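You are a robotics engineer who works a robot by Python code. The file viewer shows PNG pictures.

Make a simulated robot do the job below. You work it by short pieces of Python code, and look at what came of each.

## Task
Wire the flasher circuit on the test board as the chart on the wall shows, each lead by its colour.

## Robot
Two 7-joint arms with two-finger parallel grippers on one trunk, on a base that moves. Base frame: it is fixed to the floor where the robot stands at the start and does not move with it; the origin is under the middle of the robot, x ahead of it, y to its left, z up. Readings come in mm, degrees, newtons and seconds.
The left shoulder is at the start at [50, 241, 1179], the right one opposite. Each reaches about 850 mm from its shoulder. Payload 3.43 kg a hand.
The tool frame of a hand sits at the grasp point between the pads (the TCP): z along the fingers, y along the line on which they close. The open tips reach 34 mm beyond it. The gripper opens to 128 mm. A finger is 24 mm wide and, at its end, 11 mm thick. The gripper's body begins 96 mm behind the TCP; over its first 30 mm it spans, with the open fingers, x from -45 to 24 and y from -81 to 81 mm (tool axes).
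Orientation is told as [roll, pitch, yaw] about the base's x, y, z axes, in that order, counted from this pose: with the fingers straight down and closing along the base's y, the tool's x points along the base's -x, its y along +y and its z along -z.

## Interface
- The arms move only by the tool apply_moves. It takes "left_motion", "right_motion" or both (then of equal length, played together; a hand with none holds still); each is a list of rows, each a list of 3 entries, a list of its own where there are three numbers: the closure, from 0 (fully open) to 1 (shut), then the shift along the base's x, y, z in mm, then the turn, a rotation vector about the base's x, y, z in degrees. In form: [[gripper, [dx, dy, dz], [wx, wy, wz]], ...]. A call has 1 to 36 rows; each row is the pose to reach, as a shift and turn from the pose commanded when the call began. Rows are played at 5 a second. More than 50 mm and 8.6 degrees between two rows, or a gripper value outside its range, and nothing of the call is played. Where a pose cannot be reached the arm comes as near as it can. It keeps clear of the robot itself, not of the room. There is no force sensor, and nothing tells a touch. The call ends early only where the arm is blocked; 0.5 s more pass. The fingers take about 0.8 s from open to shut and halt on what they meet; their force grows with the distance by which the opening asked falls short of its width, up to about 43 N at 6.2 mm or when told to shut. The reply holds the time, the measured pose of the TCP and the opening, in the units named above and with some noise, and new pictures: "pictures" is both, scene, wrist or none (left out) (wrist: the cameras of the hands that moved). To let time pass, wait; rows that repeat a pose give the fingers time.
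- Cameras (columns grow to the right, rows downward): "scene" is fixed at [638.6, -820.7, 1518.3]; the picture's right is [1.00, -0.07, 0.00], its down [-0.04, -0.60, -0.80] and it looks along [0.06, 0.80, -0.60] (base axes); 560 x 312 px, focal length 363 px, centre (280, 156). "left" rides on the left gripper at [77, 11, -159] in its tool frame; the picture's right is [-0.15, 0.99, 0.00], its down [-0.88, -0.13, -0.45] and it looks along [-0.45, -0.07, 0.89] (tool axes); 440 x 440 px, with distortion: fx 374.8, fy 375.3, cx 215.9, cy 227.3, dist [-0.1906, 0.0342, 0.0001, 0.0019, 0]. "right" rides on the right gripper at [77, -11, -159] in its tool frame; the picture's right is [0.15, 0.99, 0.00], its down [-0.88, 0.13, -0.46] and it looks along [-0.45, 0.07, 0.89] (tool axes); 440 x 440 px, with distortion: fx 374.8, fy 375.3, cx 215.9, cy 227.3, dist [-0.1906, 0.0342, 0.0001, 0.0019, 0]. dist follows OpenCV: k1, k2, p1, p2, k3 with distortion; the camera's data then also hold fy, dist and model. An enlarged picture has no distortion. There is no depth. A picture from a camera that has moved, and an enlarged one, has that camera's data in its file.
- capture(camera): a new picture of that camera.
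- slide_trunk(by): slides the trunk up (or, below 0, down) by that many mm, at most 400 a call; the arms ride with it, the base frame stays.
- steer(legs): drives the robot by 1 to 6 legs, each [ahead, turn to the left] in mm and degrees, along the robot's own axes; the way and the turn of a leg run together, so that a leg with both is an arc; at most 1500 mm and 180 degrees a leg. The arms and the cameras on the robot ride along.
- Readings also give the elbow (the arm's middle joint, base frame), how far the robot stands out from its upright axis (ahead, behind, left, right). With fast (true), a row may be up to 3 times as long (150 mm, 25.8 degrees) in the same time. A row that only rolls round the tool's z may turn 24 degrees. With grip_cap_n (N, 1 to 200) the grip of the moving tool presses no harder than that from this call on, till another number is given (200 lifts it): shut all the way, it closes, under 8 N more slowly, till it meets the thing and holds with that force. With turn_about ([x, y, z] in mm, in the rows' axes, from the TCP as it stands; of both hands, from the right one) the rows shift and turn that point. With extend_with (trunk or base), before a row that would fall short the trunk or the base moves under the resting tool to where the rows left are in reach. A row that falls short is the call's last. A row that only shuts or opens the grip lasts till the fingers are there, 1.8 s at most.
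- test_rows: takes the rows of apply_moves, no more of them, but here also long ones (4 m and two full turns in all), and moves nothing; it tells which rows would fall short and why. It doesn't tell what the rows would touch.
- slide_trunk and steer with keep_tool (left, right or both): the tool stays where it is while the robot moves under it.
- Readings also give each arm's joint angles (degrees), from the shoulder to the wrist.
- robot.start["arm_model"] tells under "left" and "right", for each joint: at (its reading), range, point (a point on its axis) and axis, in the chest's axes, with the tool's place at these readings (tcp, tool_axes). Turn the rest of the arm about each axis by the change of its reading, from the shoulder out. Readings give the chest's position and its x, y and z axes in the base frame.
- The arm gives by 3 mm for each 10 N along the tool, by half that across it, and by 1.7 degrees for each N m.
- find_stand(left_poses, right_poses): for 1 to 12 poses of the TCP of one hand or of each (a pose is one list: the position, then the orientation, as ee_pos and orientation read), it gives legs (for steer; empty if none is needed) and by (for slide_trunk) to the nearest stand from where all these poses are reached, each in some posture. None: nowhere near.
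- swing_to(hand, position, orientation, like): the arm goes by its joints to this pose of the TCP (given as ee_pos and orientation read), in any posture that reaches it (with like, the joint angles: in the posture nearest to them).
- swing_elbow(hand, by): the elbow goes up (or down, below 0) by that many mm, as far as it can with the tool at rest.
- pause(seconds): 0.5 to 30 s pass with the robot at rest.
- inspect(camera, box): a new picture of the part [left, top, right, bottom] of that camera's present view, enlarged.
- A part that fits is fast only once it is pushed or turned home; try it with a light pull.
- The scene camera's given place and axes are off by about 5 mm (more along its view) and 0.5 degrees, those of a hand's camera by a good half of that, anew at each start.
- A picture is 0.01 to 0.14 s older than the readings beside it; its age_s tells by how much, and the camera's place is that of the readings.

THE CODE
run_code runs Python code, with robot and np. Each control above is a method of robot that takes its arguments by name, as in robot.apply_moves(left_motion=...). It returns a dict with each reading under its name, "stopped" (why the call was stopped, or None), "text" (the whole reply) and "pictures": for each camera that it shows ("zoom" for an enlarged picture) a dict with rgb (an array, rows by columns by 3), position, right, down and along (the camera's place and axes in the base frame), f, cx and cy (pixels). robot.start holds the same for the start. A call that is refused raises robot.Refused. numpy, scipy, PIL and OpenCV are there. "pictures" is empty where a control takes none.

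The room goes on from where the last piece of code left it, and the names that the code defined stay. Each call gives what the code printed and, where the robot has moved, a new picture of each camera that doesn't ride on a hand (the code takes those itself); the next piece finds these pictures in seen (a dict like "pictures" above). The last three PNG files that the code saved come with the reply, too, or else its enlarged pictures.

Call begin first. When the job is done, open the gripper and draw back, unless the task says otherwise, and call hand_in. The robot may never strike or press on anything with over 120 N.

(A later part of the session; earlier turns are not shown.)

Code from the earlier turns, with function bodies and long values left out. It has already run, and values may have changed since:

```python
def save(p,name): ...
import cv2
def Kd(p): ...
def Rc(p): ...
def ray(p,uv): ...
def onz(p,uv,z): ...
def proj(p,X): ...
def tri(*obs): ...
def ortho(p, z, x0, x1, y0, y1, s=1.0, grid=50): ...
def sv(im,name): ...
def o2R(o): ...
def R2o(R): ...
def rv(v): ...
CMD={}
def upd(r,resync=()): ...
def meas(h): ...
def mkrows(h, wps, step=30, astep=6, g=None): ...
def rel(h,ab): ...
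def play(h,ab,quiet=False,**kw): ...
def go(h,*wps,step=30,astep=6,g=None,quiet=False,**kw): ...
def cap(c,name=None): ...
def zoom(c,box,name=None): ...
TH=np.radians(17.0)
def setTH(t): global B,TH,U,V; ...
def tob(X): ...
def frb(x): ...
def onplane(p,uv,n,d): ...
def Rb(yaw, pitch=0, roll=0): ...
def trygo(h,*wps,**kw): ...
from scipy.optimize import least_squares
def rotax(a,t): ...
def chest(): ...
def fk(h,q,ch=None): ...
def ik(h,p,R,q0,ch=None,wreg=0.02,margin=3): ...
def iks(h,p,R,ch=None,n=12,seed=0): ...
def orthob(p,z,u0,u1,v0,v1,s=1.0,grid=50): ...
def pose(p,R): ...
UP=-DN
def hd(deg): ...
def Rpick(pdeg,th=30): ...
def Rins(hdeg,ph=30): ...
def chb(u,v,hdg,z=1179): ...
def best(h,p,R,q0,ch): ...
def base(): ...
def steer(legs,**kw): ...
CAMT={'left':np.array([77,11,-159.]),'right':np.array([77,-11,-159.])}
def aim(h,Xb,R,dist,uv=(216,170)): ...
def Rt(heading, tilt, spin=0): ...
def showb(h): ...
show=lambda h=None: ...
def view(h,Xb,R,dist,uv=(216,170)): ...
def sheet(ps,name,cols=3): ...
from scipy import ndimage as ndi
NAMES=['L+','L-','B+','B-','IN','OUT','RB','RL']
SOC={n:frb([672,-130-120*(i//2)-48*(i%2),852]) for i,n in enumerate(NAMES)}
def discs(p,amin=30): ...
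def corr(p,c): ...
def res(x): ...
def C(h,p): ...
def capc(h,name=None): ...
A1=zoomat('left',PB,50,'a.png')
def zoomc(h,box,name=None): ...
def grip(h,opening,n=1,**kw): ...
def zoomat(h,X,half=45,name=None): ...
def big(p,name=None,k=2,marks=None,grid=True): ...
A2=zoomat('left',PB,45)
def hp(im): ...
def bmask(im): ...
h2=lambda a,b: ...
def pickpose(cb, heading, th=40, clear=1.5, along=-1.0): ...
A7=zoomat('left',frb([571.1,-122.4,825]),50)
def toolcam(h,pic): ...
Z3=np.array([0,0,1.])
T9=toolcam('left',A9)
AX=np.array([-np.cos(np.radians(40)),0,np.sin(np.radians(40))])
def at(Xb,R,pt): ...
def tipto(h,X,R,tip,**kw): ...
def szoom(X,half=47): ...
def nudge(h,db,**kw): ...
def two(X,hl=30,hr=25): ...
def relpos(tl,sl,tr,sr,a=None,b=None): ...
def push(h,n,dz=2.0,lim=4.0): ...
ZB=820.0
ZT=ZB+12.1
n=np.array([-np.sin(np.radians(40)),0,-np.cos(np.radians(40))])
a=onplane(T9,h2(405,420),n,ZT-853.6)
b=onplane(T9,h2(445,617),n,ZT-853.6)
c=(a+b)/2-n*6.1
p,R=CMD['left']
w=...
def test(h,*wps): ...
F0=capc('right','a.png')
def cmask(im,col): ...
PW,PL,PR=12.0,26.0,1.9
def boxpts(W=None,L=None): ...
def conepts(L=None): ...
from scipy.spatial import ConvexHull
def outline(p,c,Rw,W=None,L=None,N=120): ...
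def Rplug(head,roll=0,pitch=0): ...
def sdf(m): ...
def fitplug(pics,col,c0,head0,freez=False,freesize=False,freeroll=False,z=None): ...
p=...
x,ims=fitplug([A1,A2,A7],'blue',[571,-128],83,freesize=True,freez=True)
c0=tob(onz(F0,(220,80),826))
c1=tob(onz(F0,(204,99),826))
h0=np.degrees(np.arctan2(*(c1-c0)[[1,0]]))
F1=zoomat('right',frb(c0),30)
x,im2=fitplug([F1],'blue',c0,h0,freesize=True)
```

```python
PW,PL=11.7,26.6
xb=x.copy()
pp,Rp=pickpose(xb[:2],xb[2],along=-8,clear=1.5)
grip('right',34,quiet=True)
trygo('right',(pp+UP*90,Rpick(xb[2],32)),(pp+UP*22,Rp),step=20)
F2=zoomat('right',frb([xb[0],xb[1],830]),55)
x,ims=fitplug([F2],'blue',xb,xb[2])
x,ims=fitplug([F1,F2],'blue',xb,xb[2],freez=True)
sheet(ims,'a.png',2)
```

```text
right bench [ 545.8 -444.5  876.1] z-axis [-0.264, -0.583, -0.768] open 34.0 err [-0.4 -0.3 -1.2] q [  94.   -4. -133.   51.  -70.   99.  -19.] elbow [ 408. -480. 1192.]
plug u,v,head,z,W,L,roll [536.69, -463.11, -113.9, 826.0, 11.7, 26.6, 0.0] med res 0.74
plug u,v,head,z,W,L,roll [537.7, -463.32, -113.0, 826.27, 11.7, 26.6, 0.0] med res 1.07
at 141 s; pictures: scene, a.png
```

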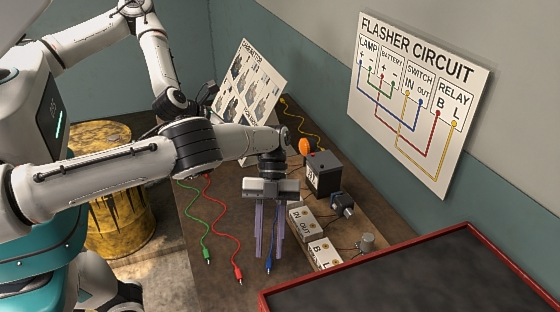

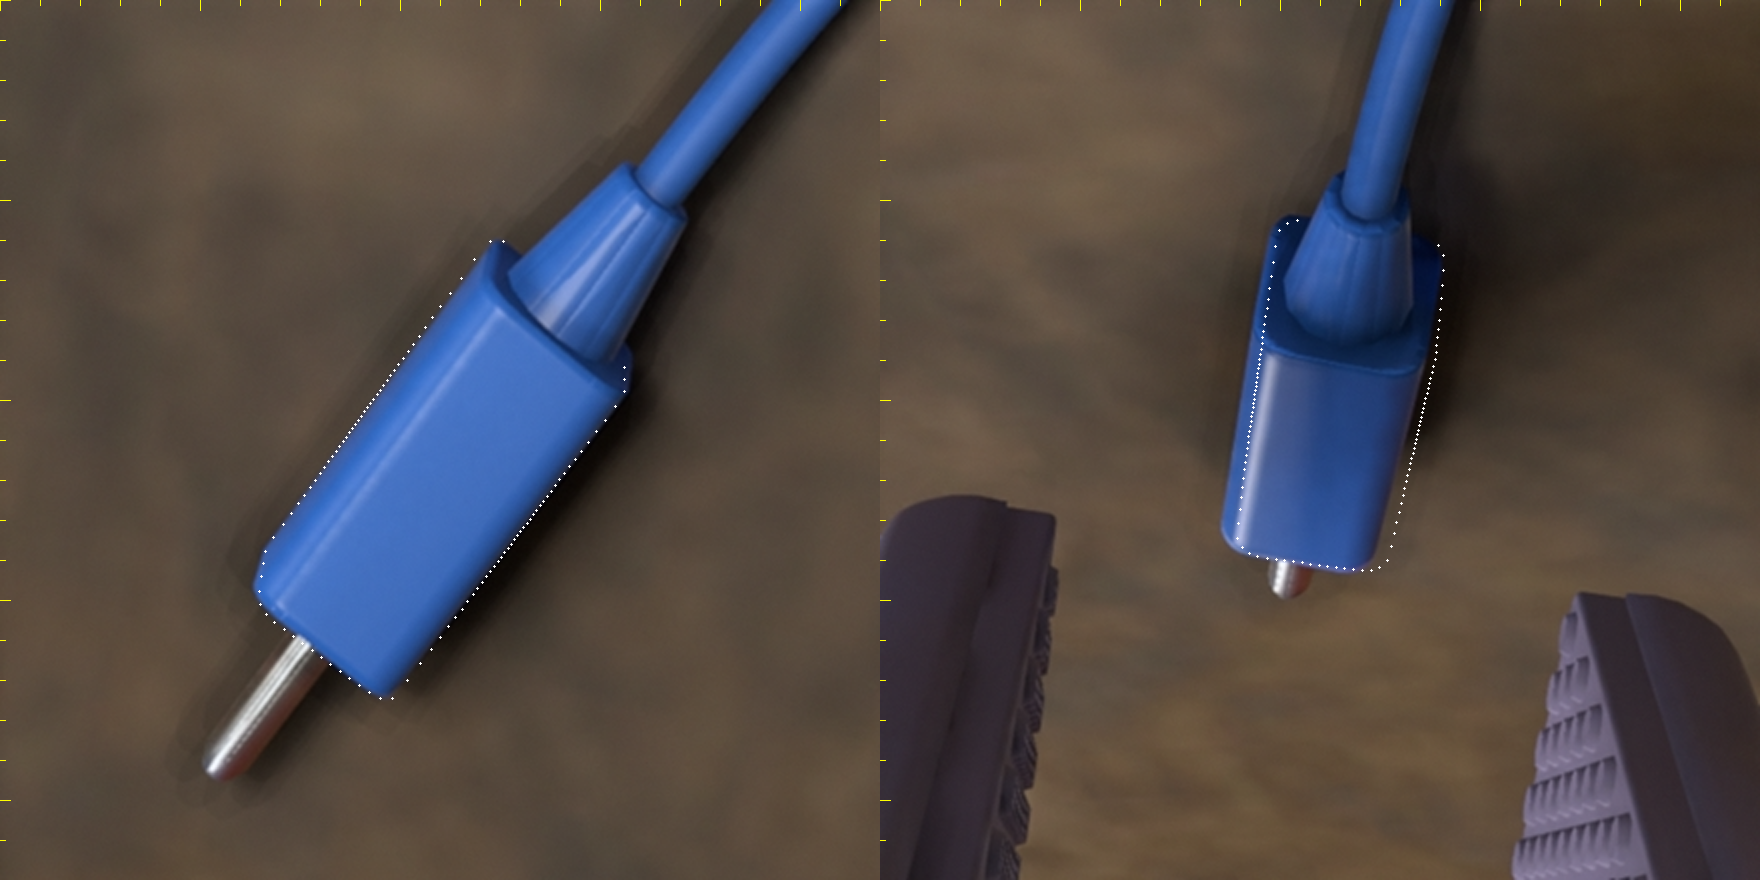

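```python
TF=toolcam('right',F2); f1=onplane(TF,h2(175,514),Z3,34); f2=onplane(TF,h2(698,592),Z3,34); print(f1,f2)
YM={'left':0.8,'right':(f1[1]+f2[1])/2}
def campose_tool(h,pic):
    # tool pose implied by the picture's own camera pose
    T=toolcam(h,pic); Rw=Rc(pic)@Rc(T).T; return np.array(pic['position'])-Rw@T['position'],Rw
def plug_in_tool(h,pic,col,x0):
    x,ims=fitplug([pic],col,x0,x0[2]); pt,Rw=campose_tool(h,pic)
    c=Rw.T@(frb([x[0],x[1],x[3]])-pt); ax=Rw.T@hd(x[2]); 
    print('in tool: cen',c,'axis',np.round(ax,3).tolist(),'corner along %.1f'%((np.array([12,0,34])-c)@ax),'corner height %.1f'%((pt+Rw@np.array([12,0,34]))[2]-ZB))
    return c,ax,ims[0]
c,ax,im=plug_in_tool('right',F2,'blue',xb)
pp2=pp+Rp[:,1]*(c[1]-YM['right'])
trygo('right',(pp2+UP*6,Rp),(pp2+UP*0.7,Rp),step=5)
F3=zoomat('right',frb([xb[0],xb[1],826]),50)
c,ax,im=plug_in_tool('right',F3,'blue',xb); sv(im,'a.png')
```

```text
[ 11.3 -17.3  34. ] [11.1 18.6 34. ]
plug u,v,head,z,W,L,roll [536.69, -463.11, -113.9, 826.0, 11.7, 26.6, 0.0] med res 0.74
in tool: cen [16.4  0.4 53. ] axis [-0.769, 0.01, 0.639] corner along -8.7 corner height 23.4
right bench [ 546.  -445.2  856.4] z-axis [-0.262, -0.583, -0.769] open 34.0 err [ 0.3 -0.9  0.4] q [  92.   -4. -132.   50.  -72.   98.  -18.] elbow [ 406. -487. 1176.]
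plug u,v,head,z,W,L,roll [537.68, -462.83, -113.61, 826.0, 11.7, 26.6, 0.0] med res 1.24
in tool: cen [ 3.   0.6 36.2] axis [-0.769, 0.013, 0.639] corner along -8.3 corner height 1.9
at 143 s; pictures: scene, a.png
```

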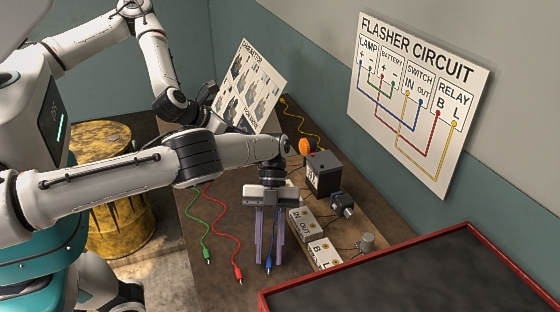

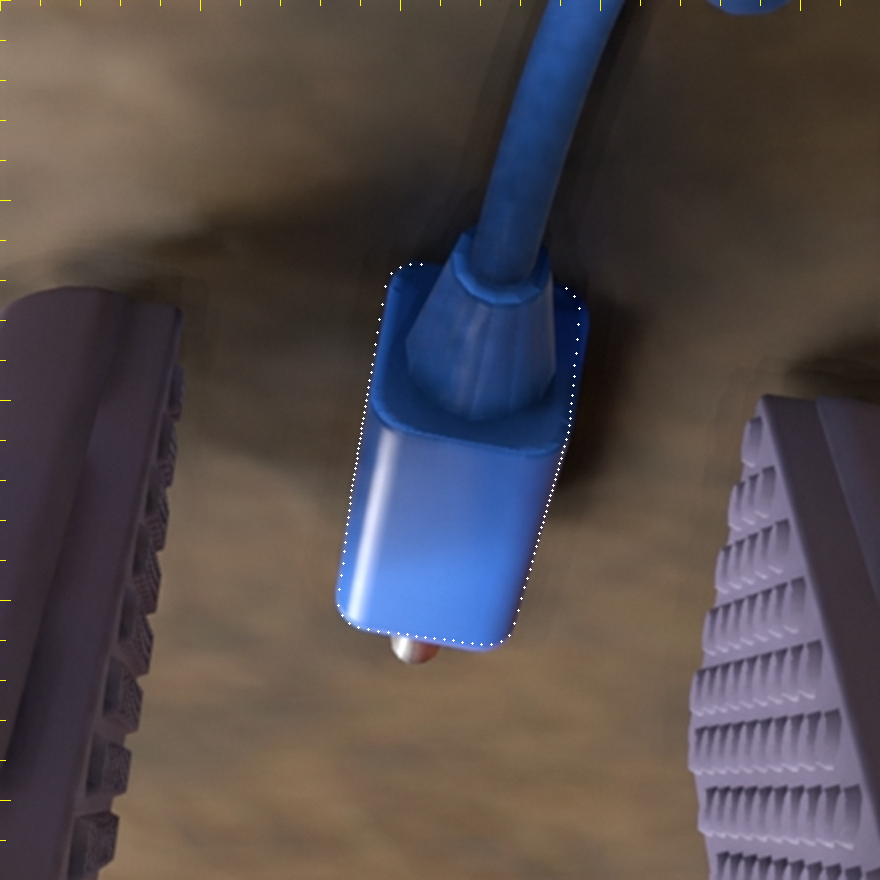

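```python
p,R=CMD['right']; go('right',(p-hd(xb[2])*2,R),quiet=True)
grip('right',0)
F4=zoomat('right',frb([xb[0],xb[1],826]),50)
cR=c+AX*2; TIPR=cR+AX*28; print(TIPR)
w=[at([540,-458,850],Rp,cR),at([555,-430,895],Rpick(-105,38),cR),at([570,-420,905],Rt(-45,25,90),cR),at([590,-420,915],Rt(0,38,180),cR),at([620,-420,920],Rins(0,40),cR)]
print(test('right',*w))
trygo('right',*w[:2],step=15)
B1=zoomc('right',[160,120,270,230])
trygo('right',*w[2:],step=15,astep=6)
B2=zoomc('right',[160,120,270,230]); B3=capc('right')
sheet([F4,B1,B2,B3],'a.png',2)
```

```text
right bench [ 546.8 -442.4  854.7] z-axis [-0.268, -0.589, -0.763] open 10.6 err [ 0.   0.  -1.3] q [  91.   -5. -132.   48.  -72.   99.  -19.] elbow [ 405. -479. 1168.]
[-19.9   0.6  55.4]
every row is in reach
right bench [ 560.8 -409.5  925.5] z-axis [-0.159, -0.595, -0.788] open 10.6 err [ 0.9 -0.5  0.1] q [ 100.   -6. -128.   53.  -73.  102.  -24.] elbow [ 402. -470. 1219.]
right bench [ 590.  -418.9  943.1] z-axis [0.769, -0.003, -0.639] open 10.6 err [-0.5  0.3  0.2] q [ 108.   32. -127.  120. -147.   66.  111.] elbow [ 358. -673. 1250.]
at 151 s; pictures: scene, a.png
```

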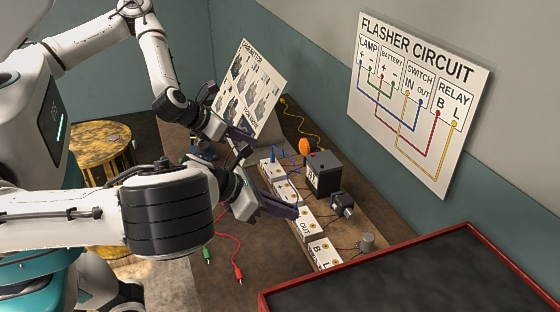

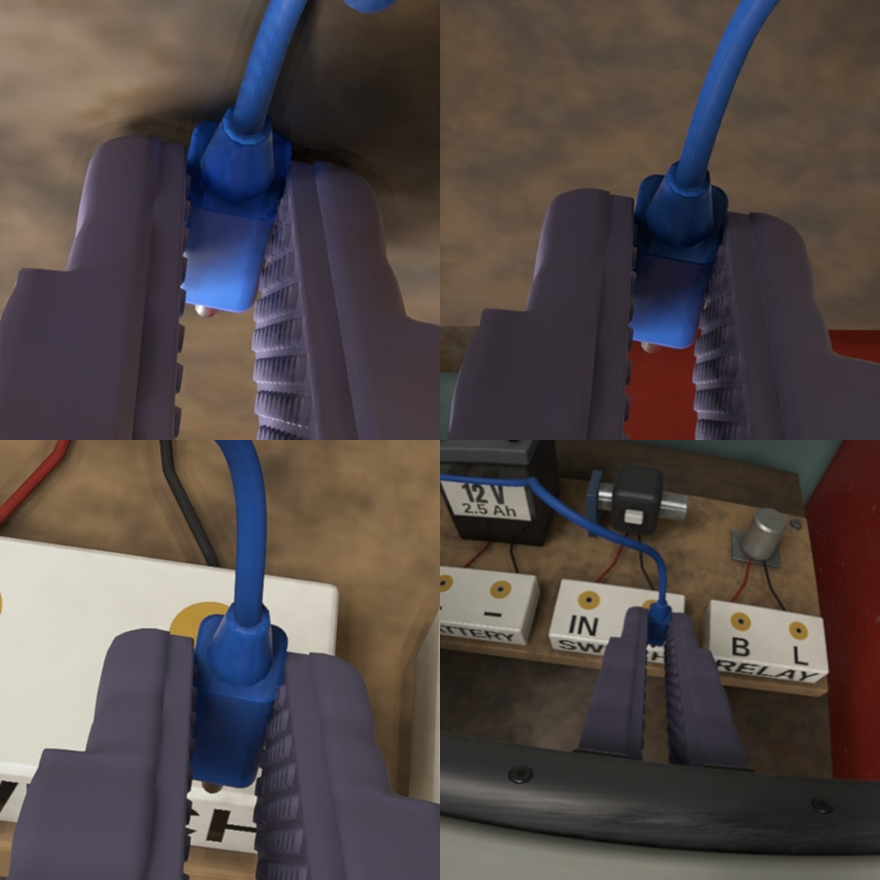

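```python
for n_ in NAMES: SOC[n_]=SOC[n_]+frb([-1,0,2])
Rs=Rt(-72,45,0)
ps=aim('left',tob(SOC['OUT'])+[0,0,8],Rs,430,(216,150)); print(tob(ps),tob(ps+Rs@CAMT['left']))
grip('left',128,quiet=True)
wl=[(frb([540,-160,1040]),Rt(-10,42,180)),(frb([560,-170,1050]),Rt(-50,40,-240)),(frb([580,-190,1040]),Rt(-68,45,-310)),(ps,Rs)]
for x_ in wl:
    if not trygo('left',x_,astep=8): break
Ri=Rins(0,40)
tipto('right',SOC['OUT']+UP*12,Ri,TIPR,step=10)
D1,E1=two(SOC['OUT']+UP*8,25,30)
```

```text
[ 606.6 -221.6 1022.7] [ 565.9  -59.4 1080.7]
left bench [ 540.4 -160.7 1040.1] z-axis [0.659, -0.114, -0.743] open 128.1 err [ 0.6 -0.6  0.1] q [ 120.   40. -114.  128. -118.   64.   87.] elbow [ 313.  149. 1295.]
left bench [ 559.3 -169.7 1049. ] z-axis [0.411, -0.492, -0.768] open 128.1 err [-0.7  0.  -1. ] q [ 111.   51. -106.  113.  -85.   47.   72.] elbow [ 293.  188. 1247.]
left bench [ 580.  -190.3 1040.1] z-axis [0.263, -0.658, -0.706] open 128.1 err [ 0.1 -0.3  0.1] q [ 104.   48. -104.  100.  -63.   43.  103.] elbow [ 311.  180. 1228.]
left bench [ 606.2 -222.2 1022.3] z-axis [0.217, -0.674, -0.706] open 128.1 err [-0.2 -0.6 -0.4] q [ 104.   39. -109.   90.  -53.   41.  142.] elbow [ 340.  143. 1236.]
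right bench [ 635.4 -419.   923.9] z-axis [0.765, -0.0, -0.644] open 10.6 err [-0.4 -0.   0.9] q [ 104.   29. -128.  109. -147.   59.  109.] elbow [ 368. -655. 1236.]
at 160 s; pictures: scene, a.png
```

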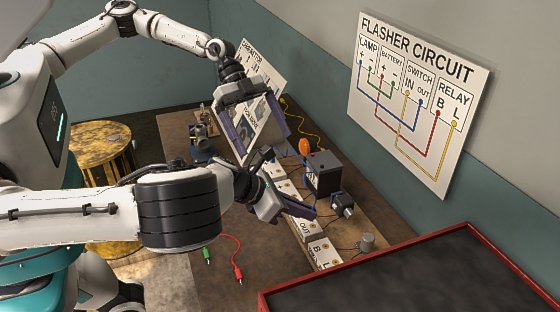

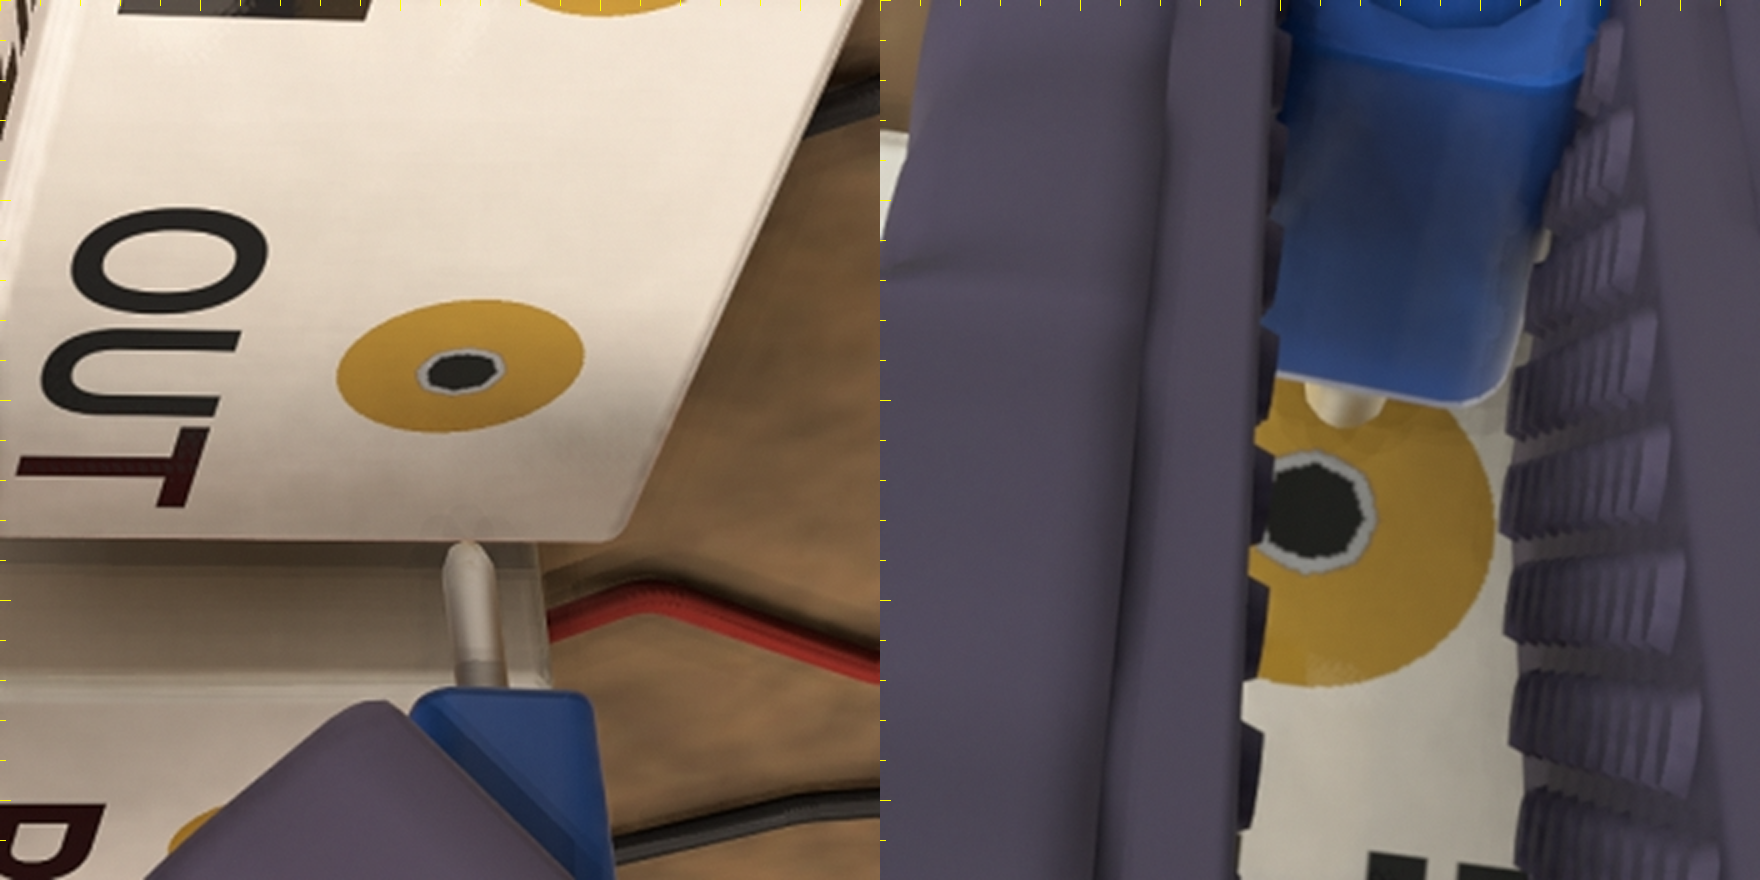

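```python
d=relpos((467,543),(461,371),(464,405),(432,512))
def vslope(p,X):
    a,b=proj(p,[X,X+UP*20]); return (b-a)[0]/(b-a)[1]
print('vertical slope',vslope(D1,SOC['OUT']),vslope(E1,SOC['OUT']))
nudge('right',[-d[0],-d[1],-d[2]+3])
D1,E1=two(SOC['OUT']+UP*8,25,30)
```

```text
tip [ 665.8 -420.   873.3] [1.7 1.7] soc [ 666.8 -419.9  860.5] [1.8 1.8] rel [-0.92, -0.11, 12.79]
vertical slope 0.12448960233670159 -0.24960332800891694
right bench [ 636.2 -419.5  914. ] z-axis [0.767, -0.001, -0.641] open 10.6 err [-0.2 -0.7  0.8] q [ 103.   29. -128.  109. -148.   59.  109.] elbow [ 372. -659. 1227.]
at 161 s; pictures: scene, a.png
```

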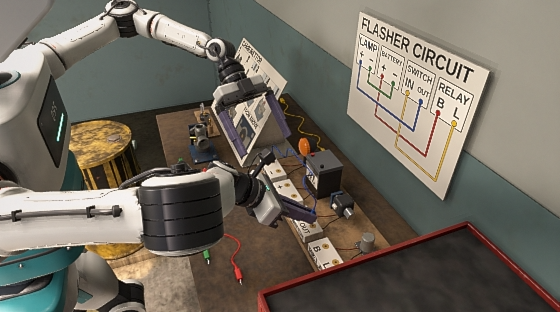

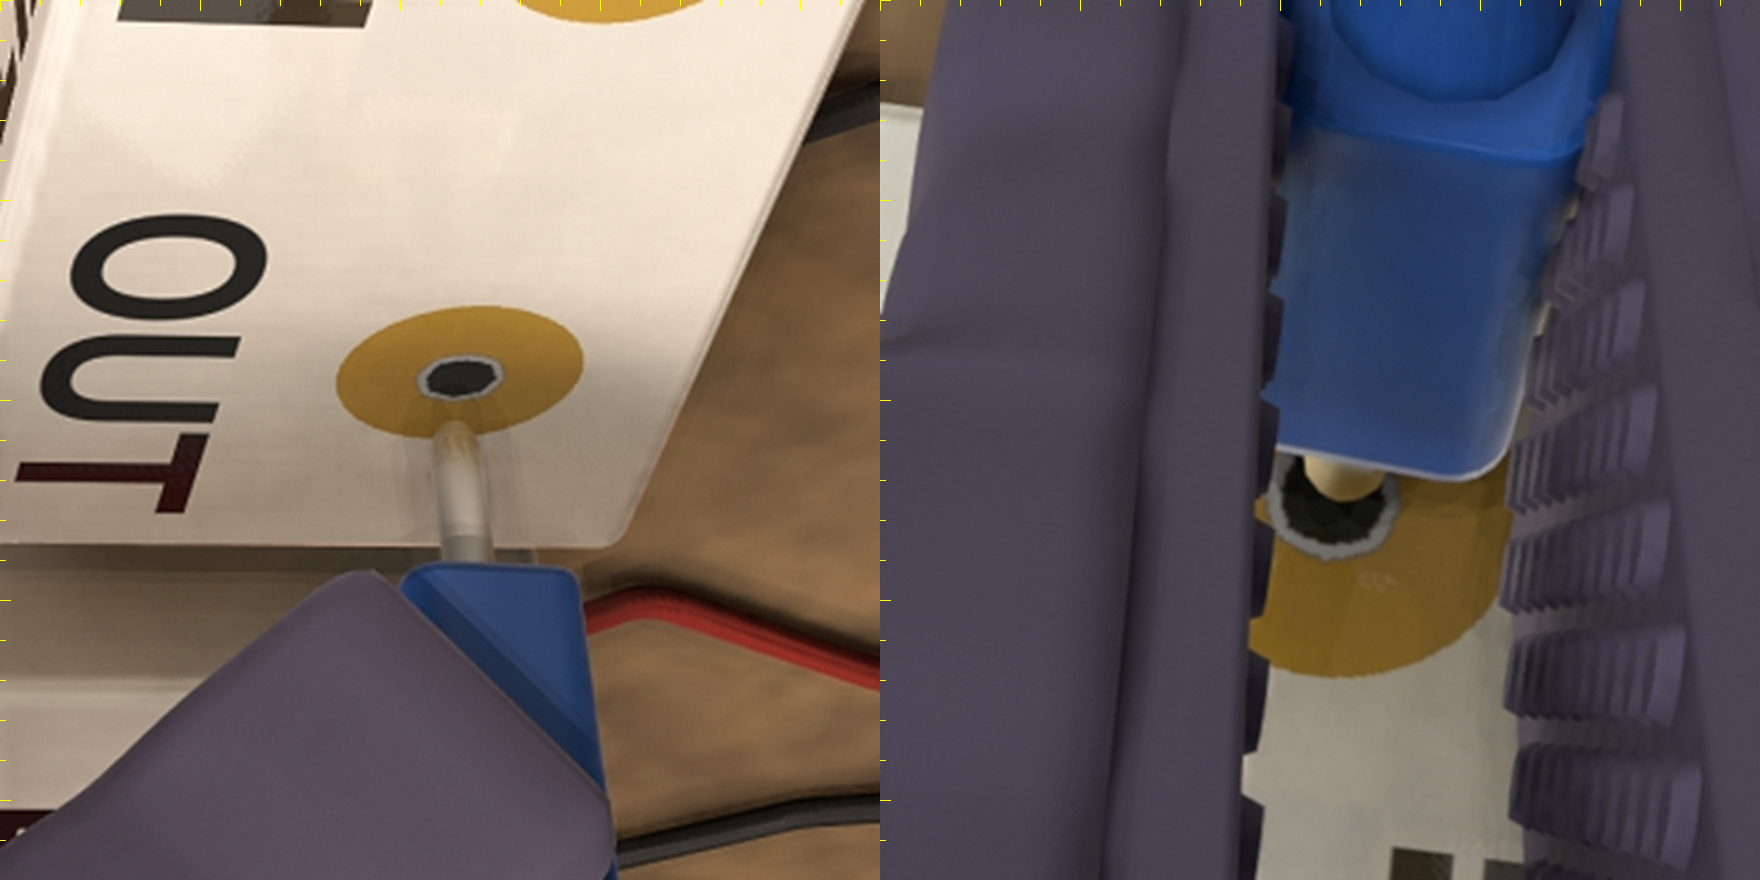

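```python
d=relpos((455,421),(460,377),(463,479),(453,499))
ZE=meas('right')[0][2]-d[2]; print('entry z',ZE)
nudge('right',[-d[0],-d[1],-d[2]+0.5],quiet=True)
push('right',3,dz=2,lim=3.5)
D1,E1=two(SOC['OUT']+UP*8,25,30)
```

```text
tip [ 666.  -420.1  863.7] [1.9 1.9] soc [ 666.6 -420.   860.4] [1.9 1.9] rel [-0.63, -0.13, 3.25]
entry z 910.7515389721725
cmd z 908.4 meas 908.5 err [-1.6  0.3  0.1] rot [-0.  -0.2 -0.1] open 10.6
cmd z 906.4 meas 906.3 err [-0.6 -0.3 -0.1] rot [-0.  -0.2 -0.1] open 10.6
cmd z 904.4 meas 905.4 err [-0.2 -0.6  1. ] rot [-0.  -0.3 -0.1] open 10.6
at 163 s; pictures: scene, a.png
```

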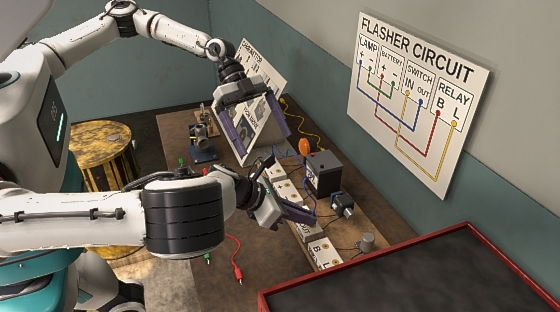

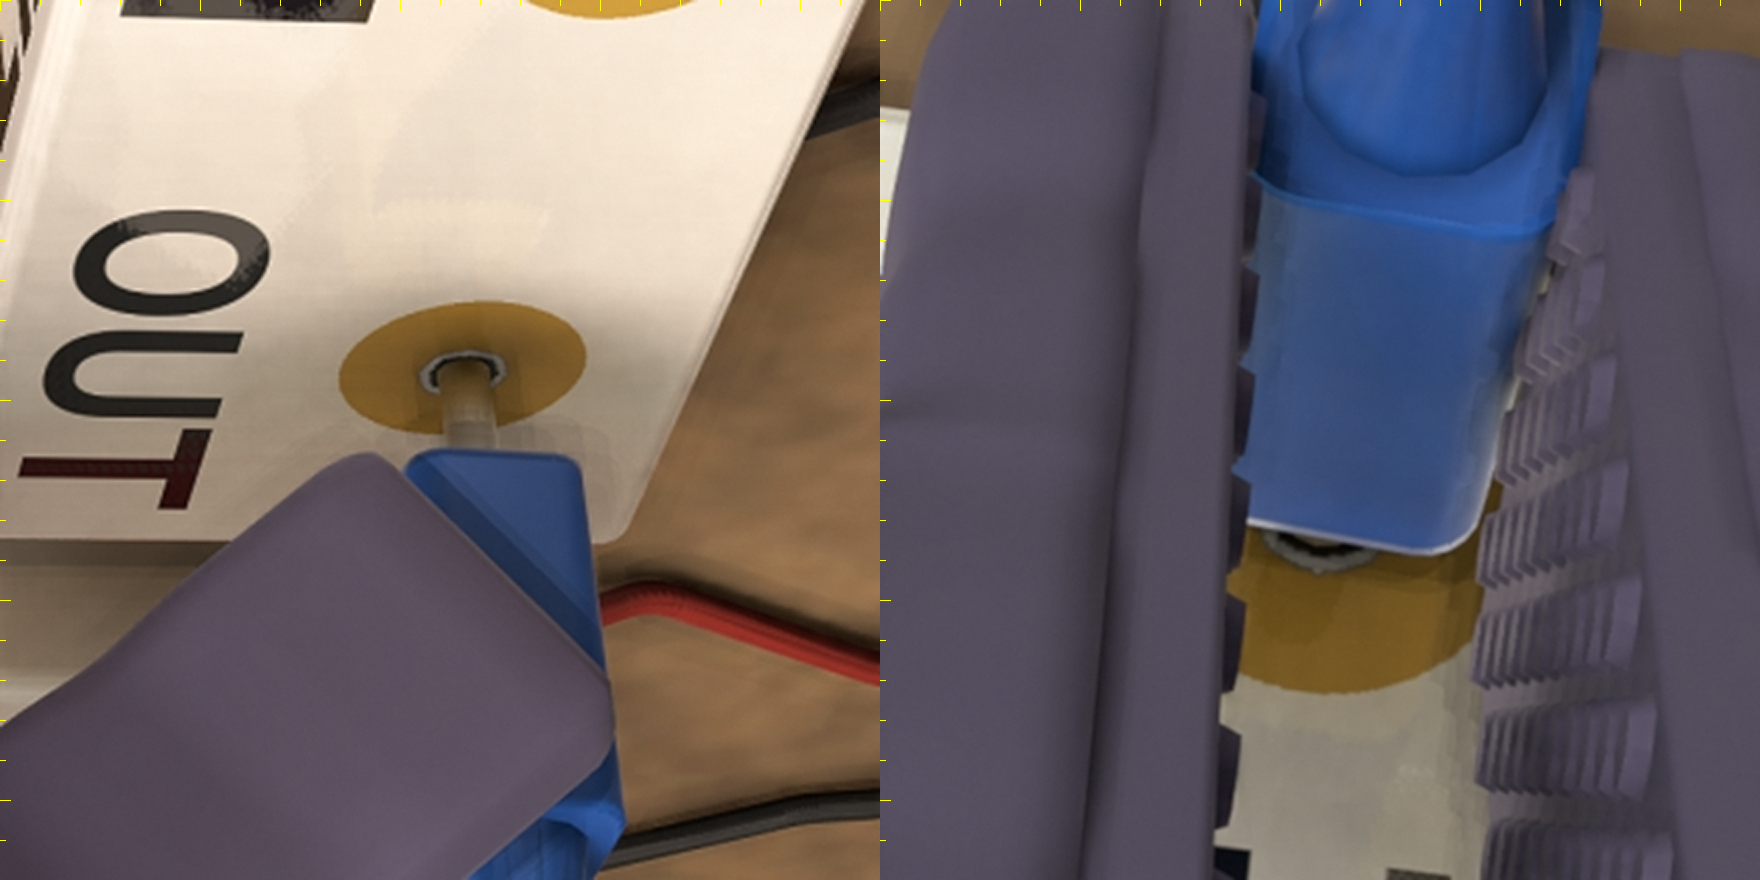

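```python
def seat(h,ze,lim=9.5):
    for i in range(18):
        nudge(h,[0,0,-1.5],quiet=True); p,R=meas(h); e=tob(p-CMD[h][0]); dep=ze-p[2]
        print('depth %.1f lag %.1f'%(dep,e[2]),e[:2],end=' | ')
        if (dep>13.3 and e[2]>6.5) or e[2]>lim: break
    print()
seat('right',ZE)
D1,E1=two(SOC['OUT']+UP*12,30,37)
```

```text
depth 7.1 lag 0.8 [-0.6  0.4] | depth 9.4 lag -0.0 [-0.1 -1. ] | depth 8.5 lag 2.4 [-0.5  1.4] | depth 10.4 lag 2.0 [-0.1  0.1] | depth 11.3 lag 2.6 [-0.2 -0.5] | depth 11.5 lag 3.9 [-0.2 -0.4] | depth 12.4 lag 4.5 [-0.1 -0.2] | depth 14.5 lag 3.9 [-0.   0.6] | depth 14.4 lag 5.5 [ 0.4 -0.2] | depth 14.5 lag 6.9 [ 0.3 -0.2] |
at 167 s; pictures: scene, a.png
```

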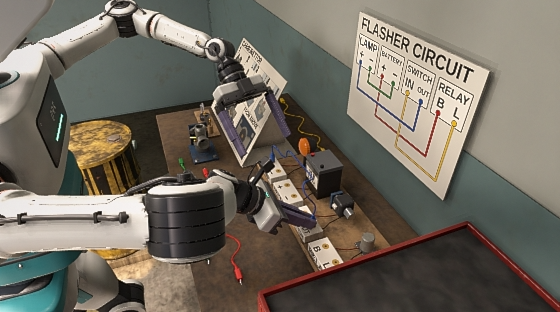

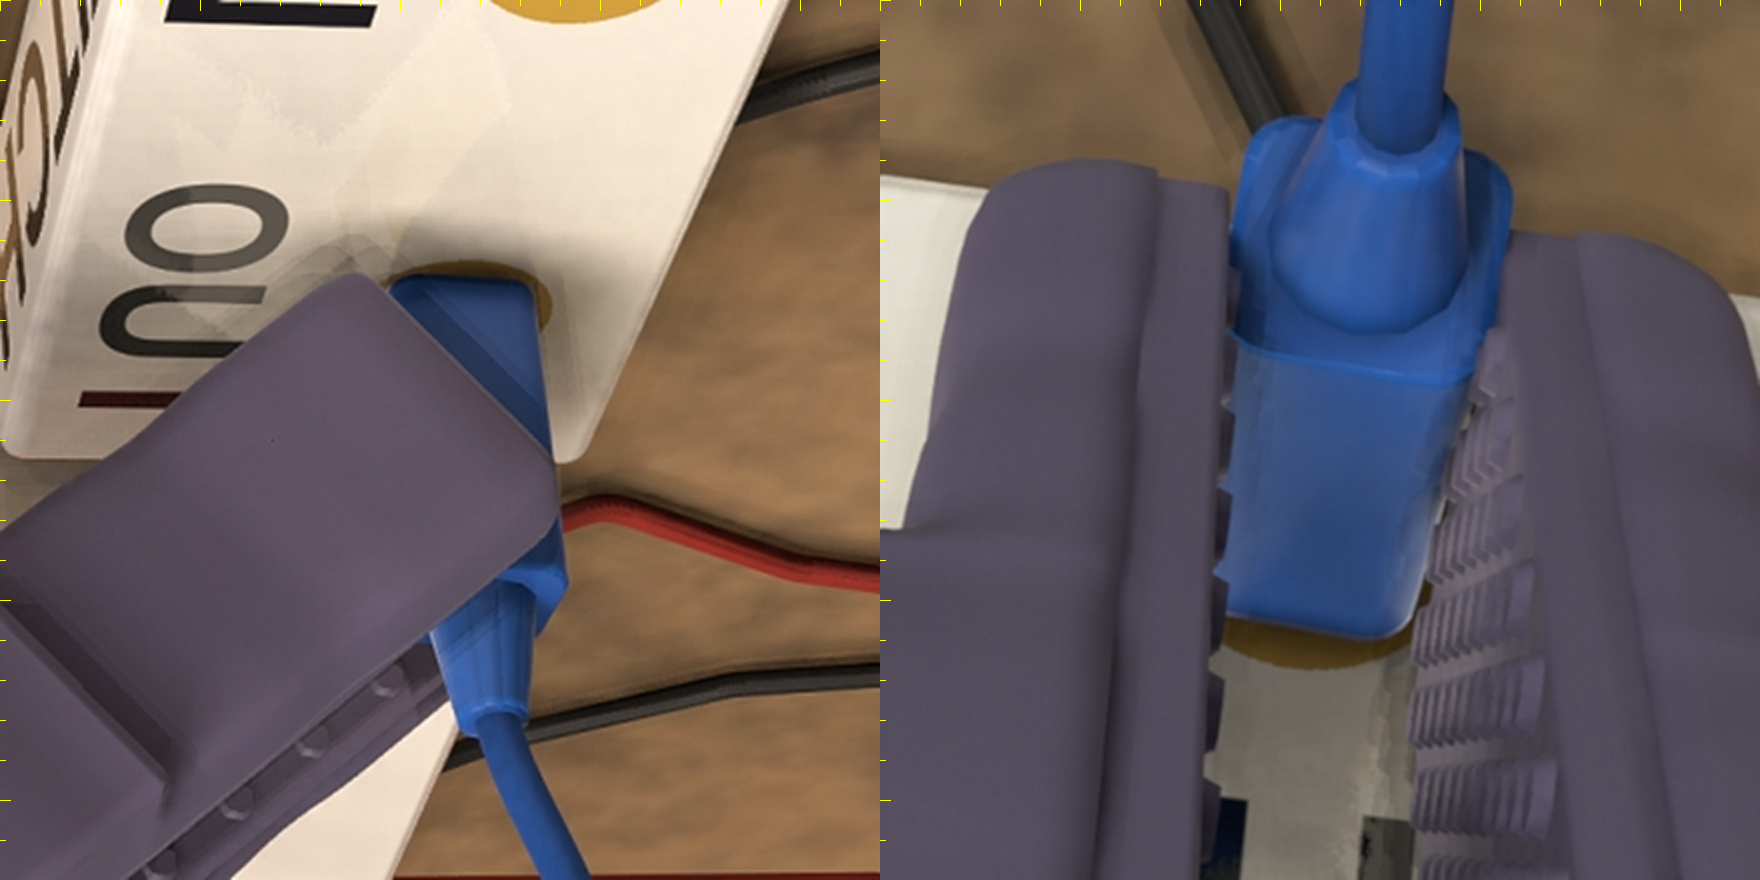

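```python
def finish(h,op=28):
    z=meas(h)[0][2]; nudge(h,[0,0,z-CMD[h][0][2]],step=2,quiet=True); z0=meas(h)[0][2]
    nudge(h,[0,0,2.0],quiet=True); print('pull 2 mm: tool rose %.1f'%(meas(h)[0][2]-z0))
    nudge(h,[0,0,-2.0],quiet=True)
    grip(h,op,quiet=True); p,R=CMD[h]; go(h,(p-R[:,2]*45,R),step=10)
finish('right')
D1,E1=two(SOC['OUT']+UP*15,25,37)
p,R=CMD['right']; go('right',(p+frb([-40,0,70]),R),step=20)
grip('right',128,quiet=True)
G1=capc('right'); G2=capc('left'); sheet([big(G1),big(G2)],'b.png',2)
```

```text
pull 2 mm: tool rose 0.2
right bench [ 602.  -418.2  925.5] z-axis [0.768, -0.004, -0.64] open 27.7 err [-0.9  0.4  0.3] q [ 106.   31. -128.  117. -148.   64.  112.] elbow [ 363. -669. 1237.]
right bench [ 563.9 -419.2  994.1] z-axis [0.768, -0.006, -0.64] open 27.7 err [ 1.1 -0.  -1.1] q [ 115.   35. -124.  128. -139.   70.  109.] elbow [ 339. -687. 1277.]
at 174 s; pictures: scene, a.png, b.png
```

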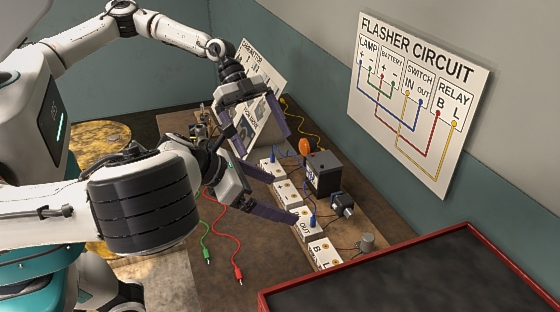

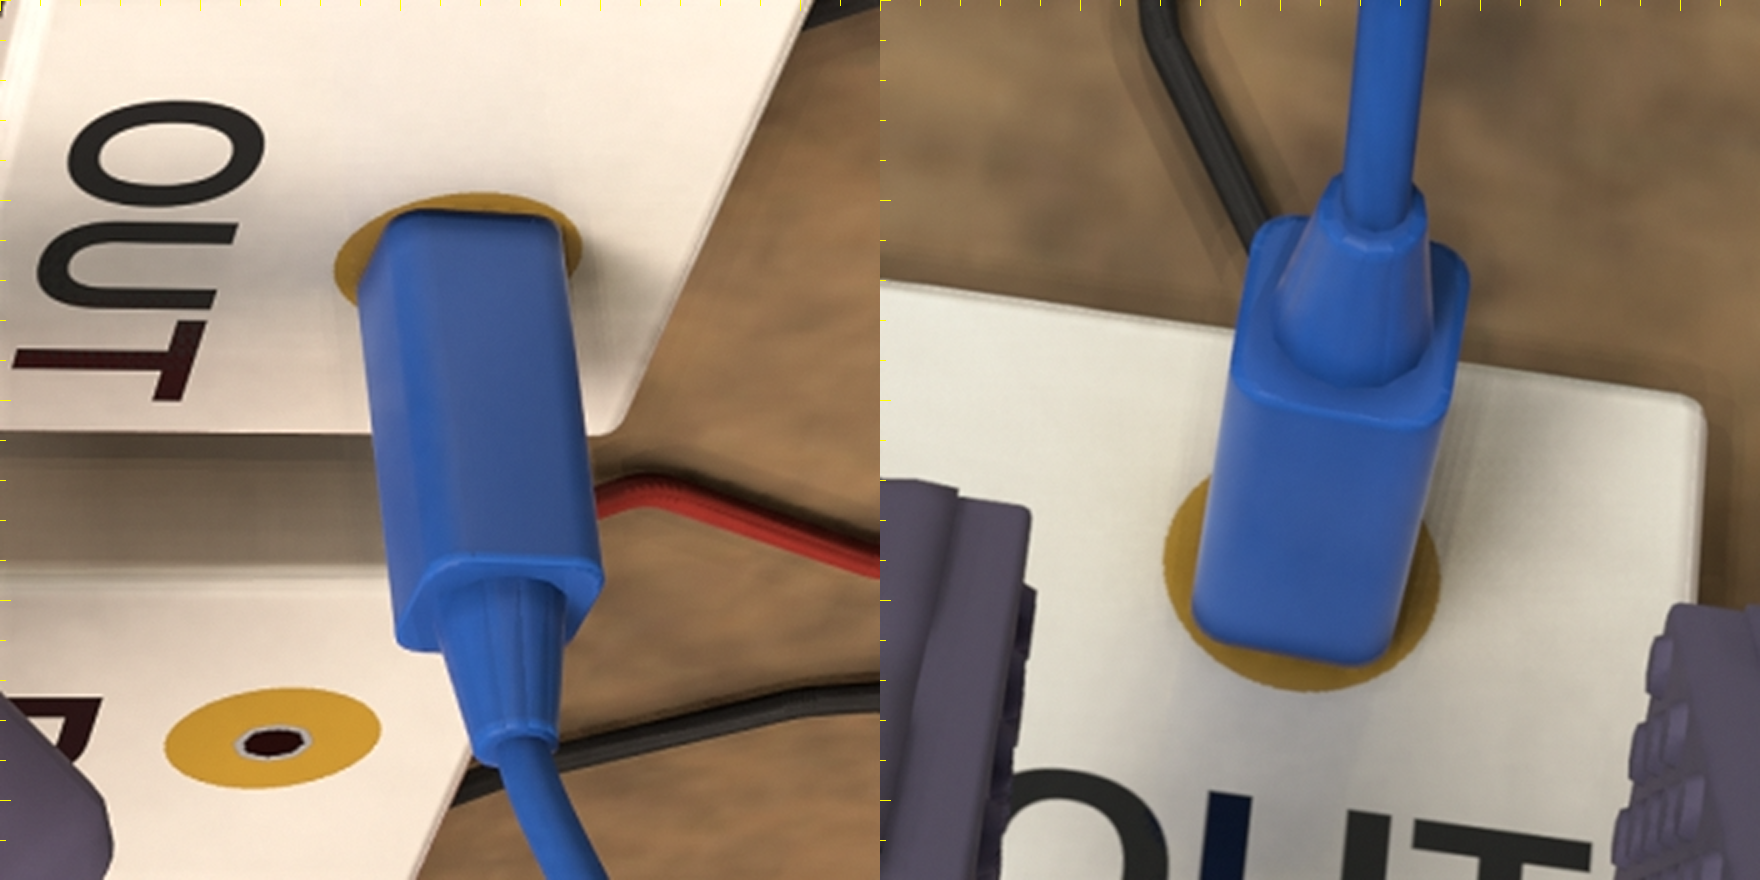

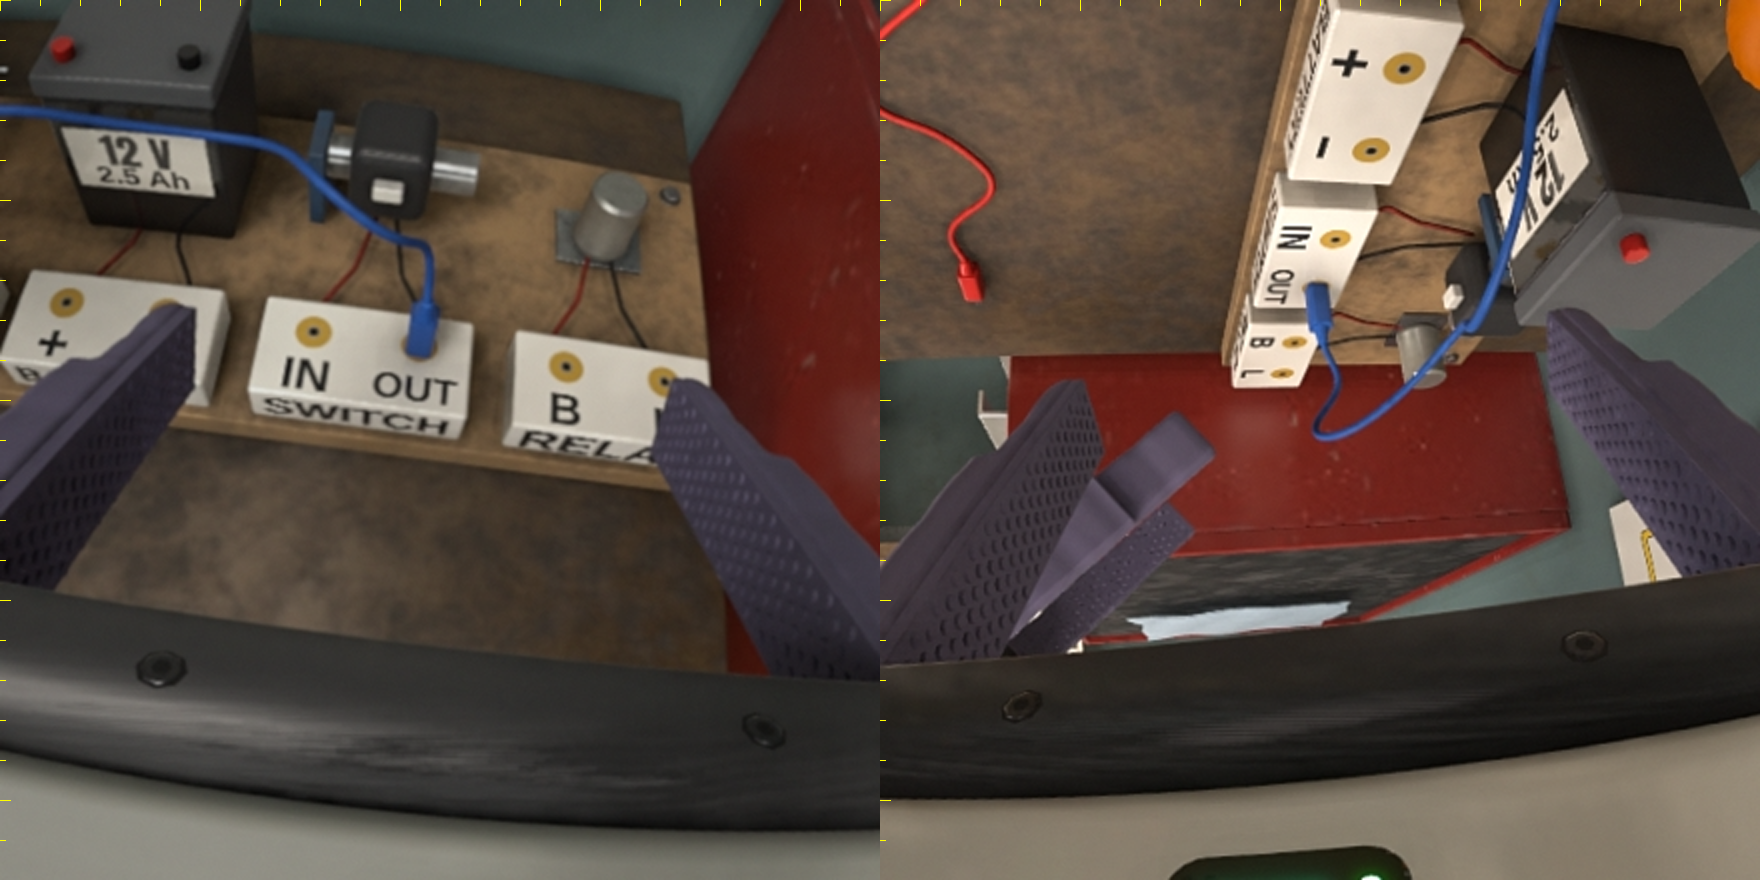

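```python
for x_ in [(frb([570,-180,1060]),Rt(-68,45,-310)),(frb([520,-120,1080]),Rt(-40,30,-220)),(frb([450,-40,1100]),Rt(0,10,-110))]:
    if not trygo('left',x_,astep=8): break
Ry=Rt(35,48,180)
trygo('right',(frb([600,-380,1080]),Rt(20,48,180)),(frb([690,-280,1090]),Ry))
Y1=capc('right'); Y1z=zoomat('right',frb([855,-130,826]),60)
Ry=Rt(55,55,180)
trygo('right',(frb([760,-330,1090]),Ry))
Y2=capc('right'); Y2z=zoomat('right',frb([855,-130,826]),60)
sheet([big(Y1),big(Y1z),big(Y2),big(Y2z)],'a.png',2)
```

```text
left bench [ 570.1 -181.4 1060.4] z-axis [0.264, -0.656, -0.707] open 128.1 err [ 0.5 -1.3  0.4] q [ 107.   51. -103.  102.  -62.   46.  104.] elbow [ 298.  189. 1236.]
left bench [ 520.7 -119.8 1080.1] z-axis [0.38, -0.322, -0.867] open 128.1 err [0.6 0.4 0.1] q [ 120.   55. -104.  117.  -81.   64.   62.] elbow [ 265.  208. 1267.]
left bench [ 450.3  -40.5 1099.3] z-axis [0.172, 0.005, -0.985] open 128.1 err [ 0.5 -0.4 -0.7] q [ 125.   56. -101.  118.  -73.   93.  -10.] elbow [ 249.  209. 1284.]
right bench [ 690.2 -280.4 1088.4] z-axis [0.609, 0.428, -0.668] open 127.9 err [ 0.3 -0.4 -1.6] q [ 116.   22. -115.   86.  -93.   36.   38.] elbow [ 367. -616. 1298.]
right bench [ 759.6 -331.1 1090.1] z-axis [0.467, 0.675, -0.571] open 127.9 err [-0.1 -1.2  0.1] q [ 95.  25. -90.  57. -60.  45. -33.] elbow [ 386. -632. 1203.]
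at 184 s; pictures: scene, a.png
```

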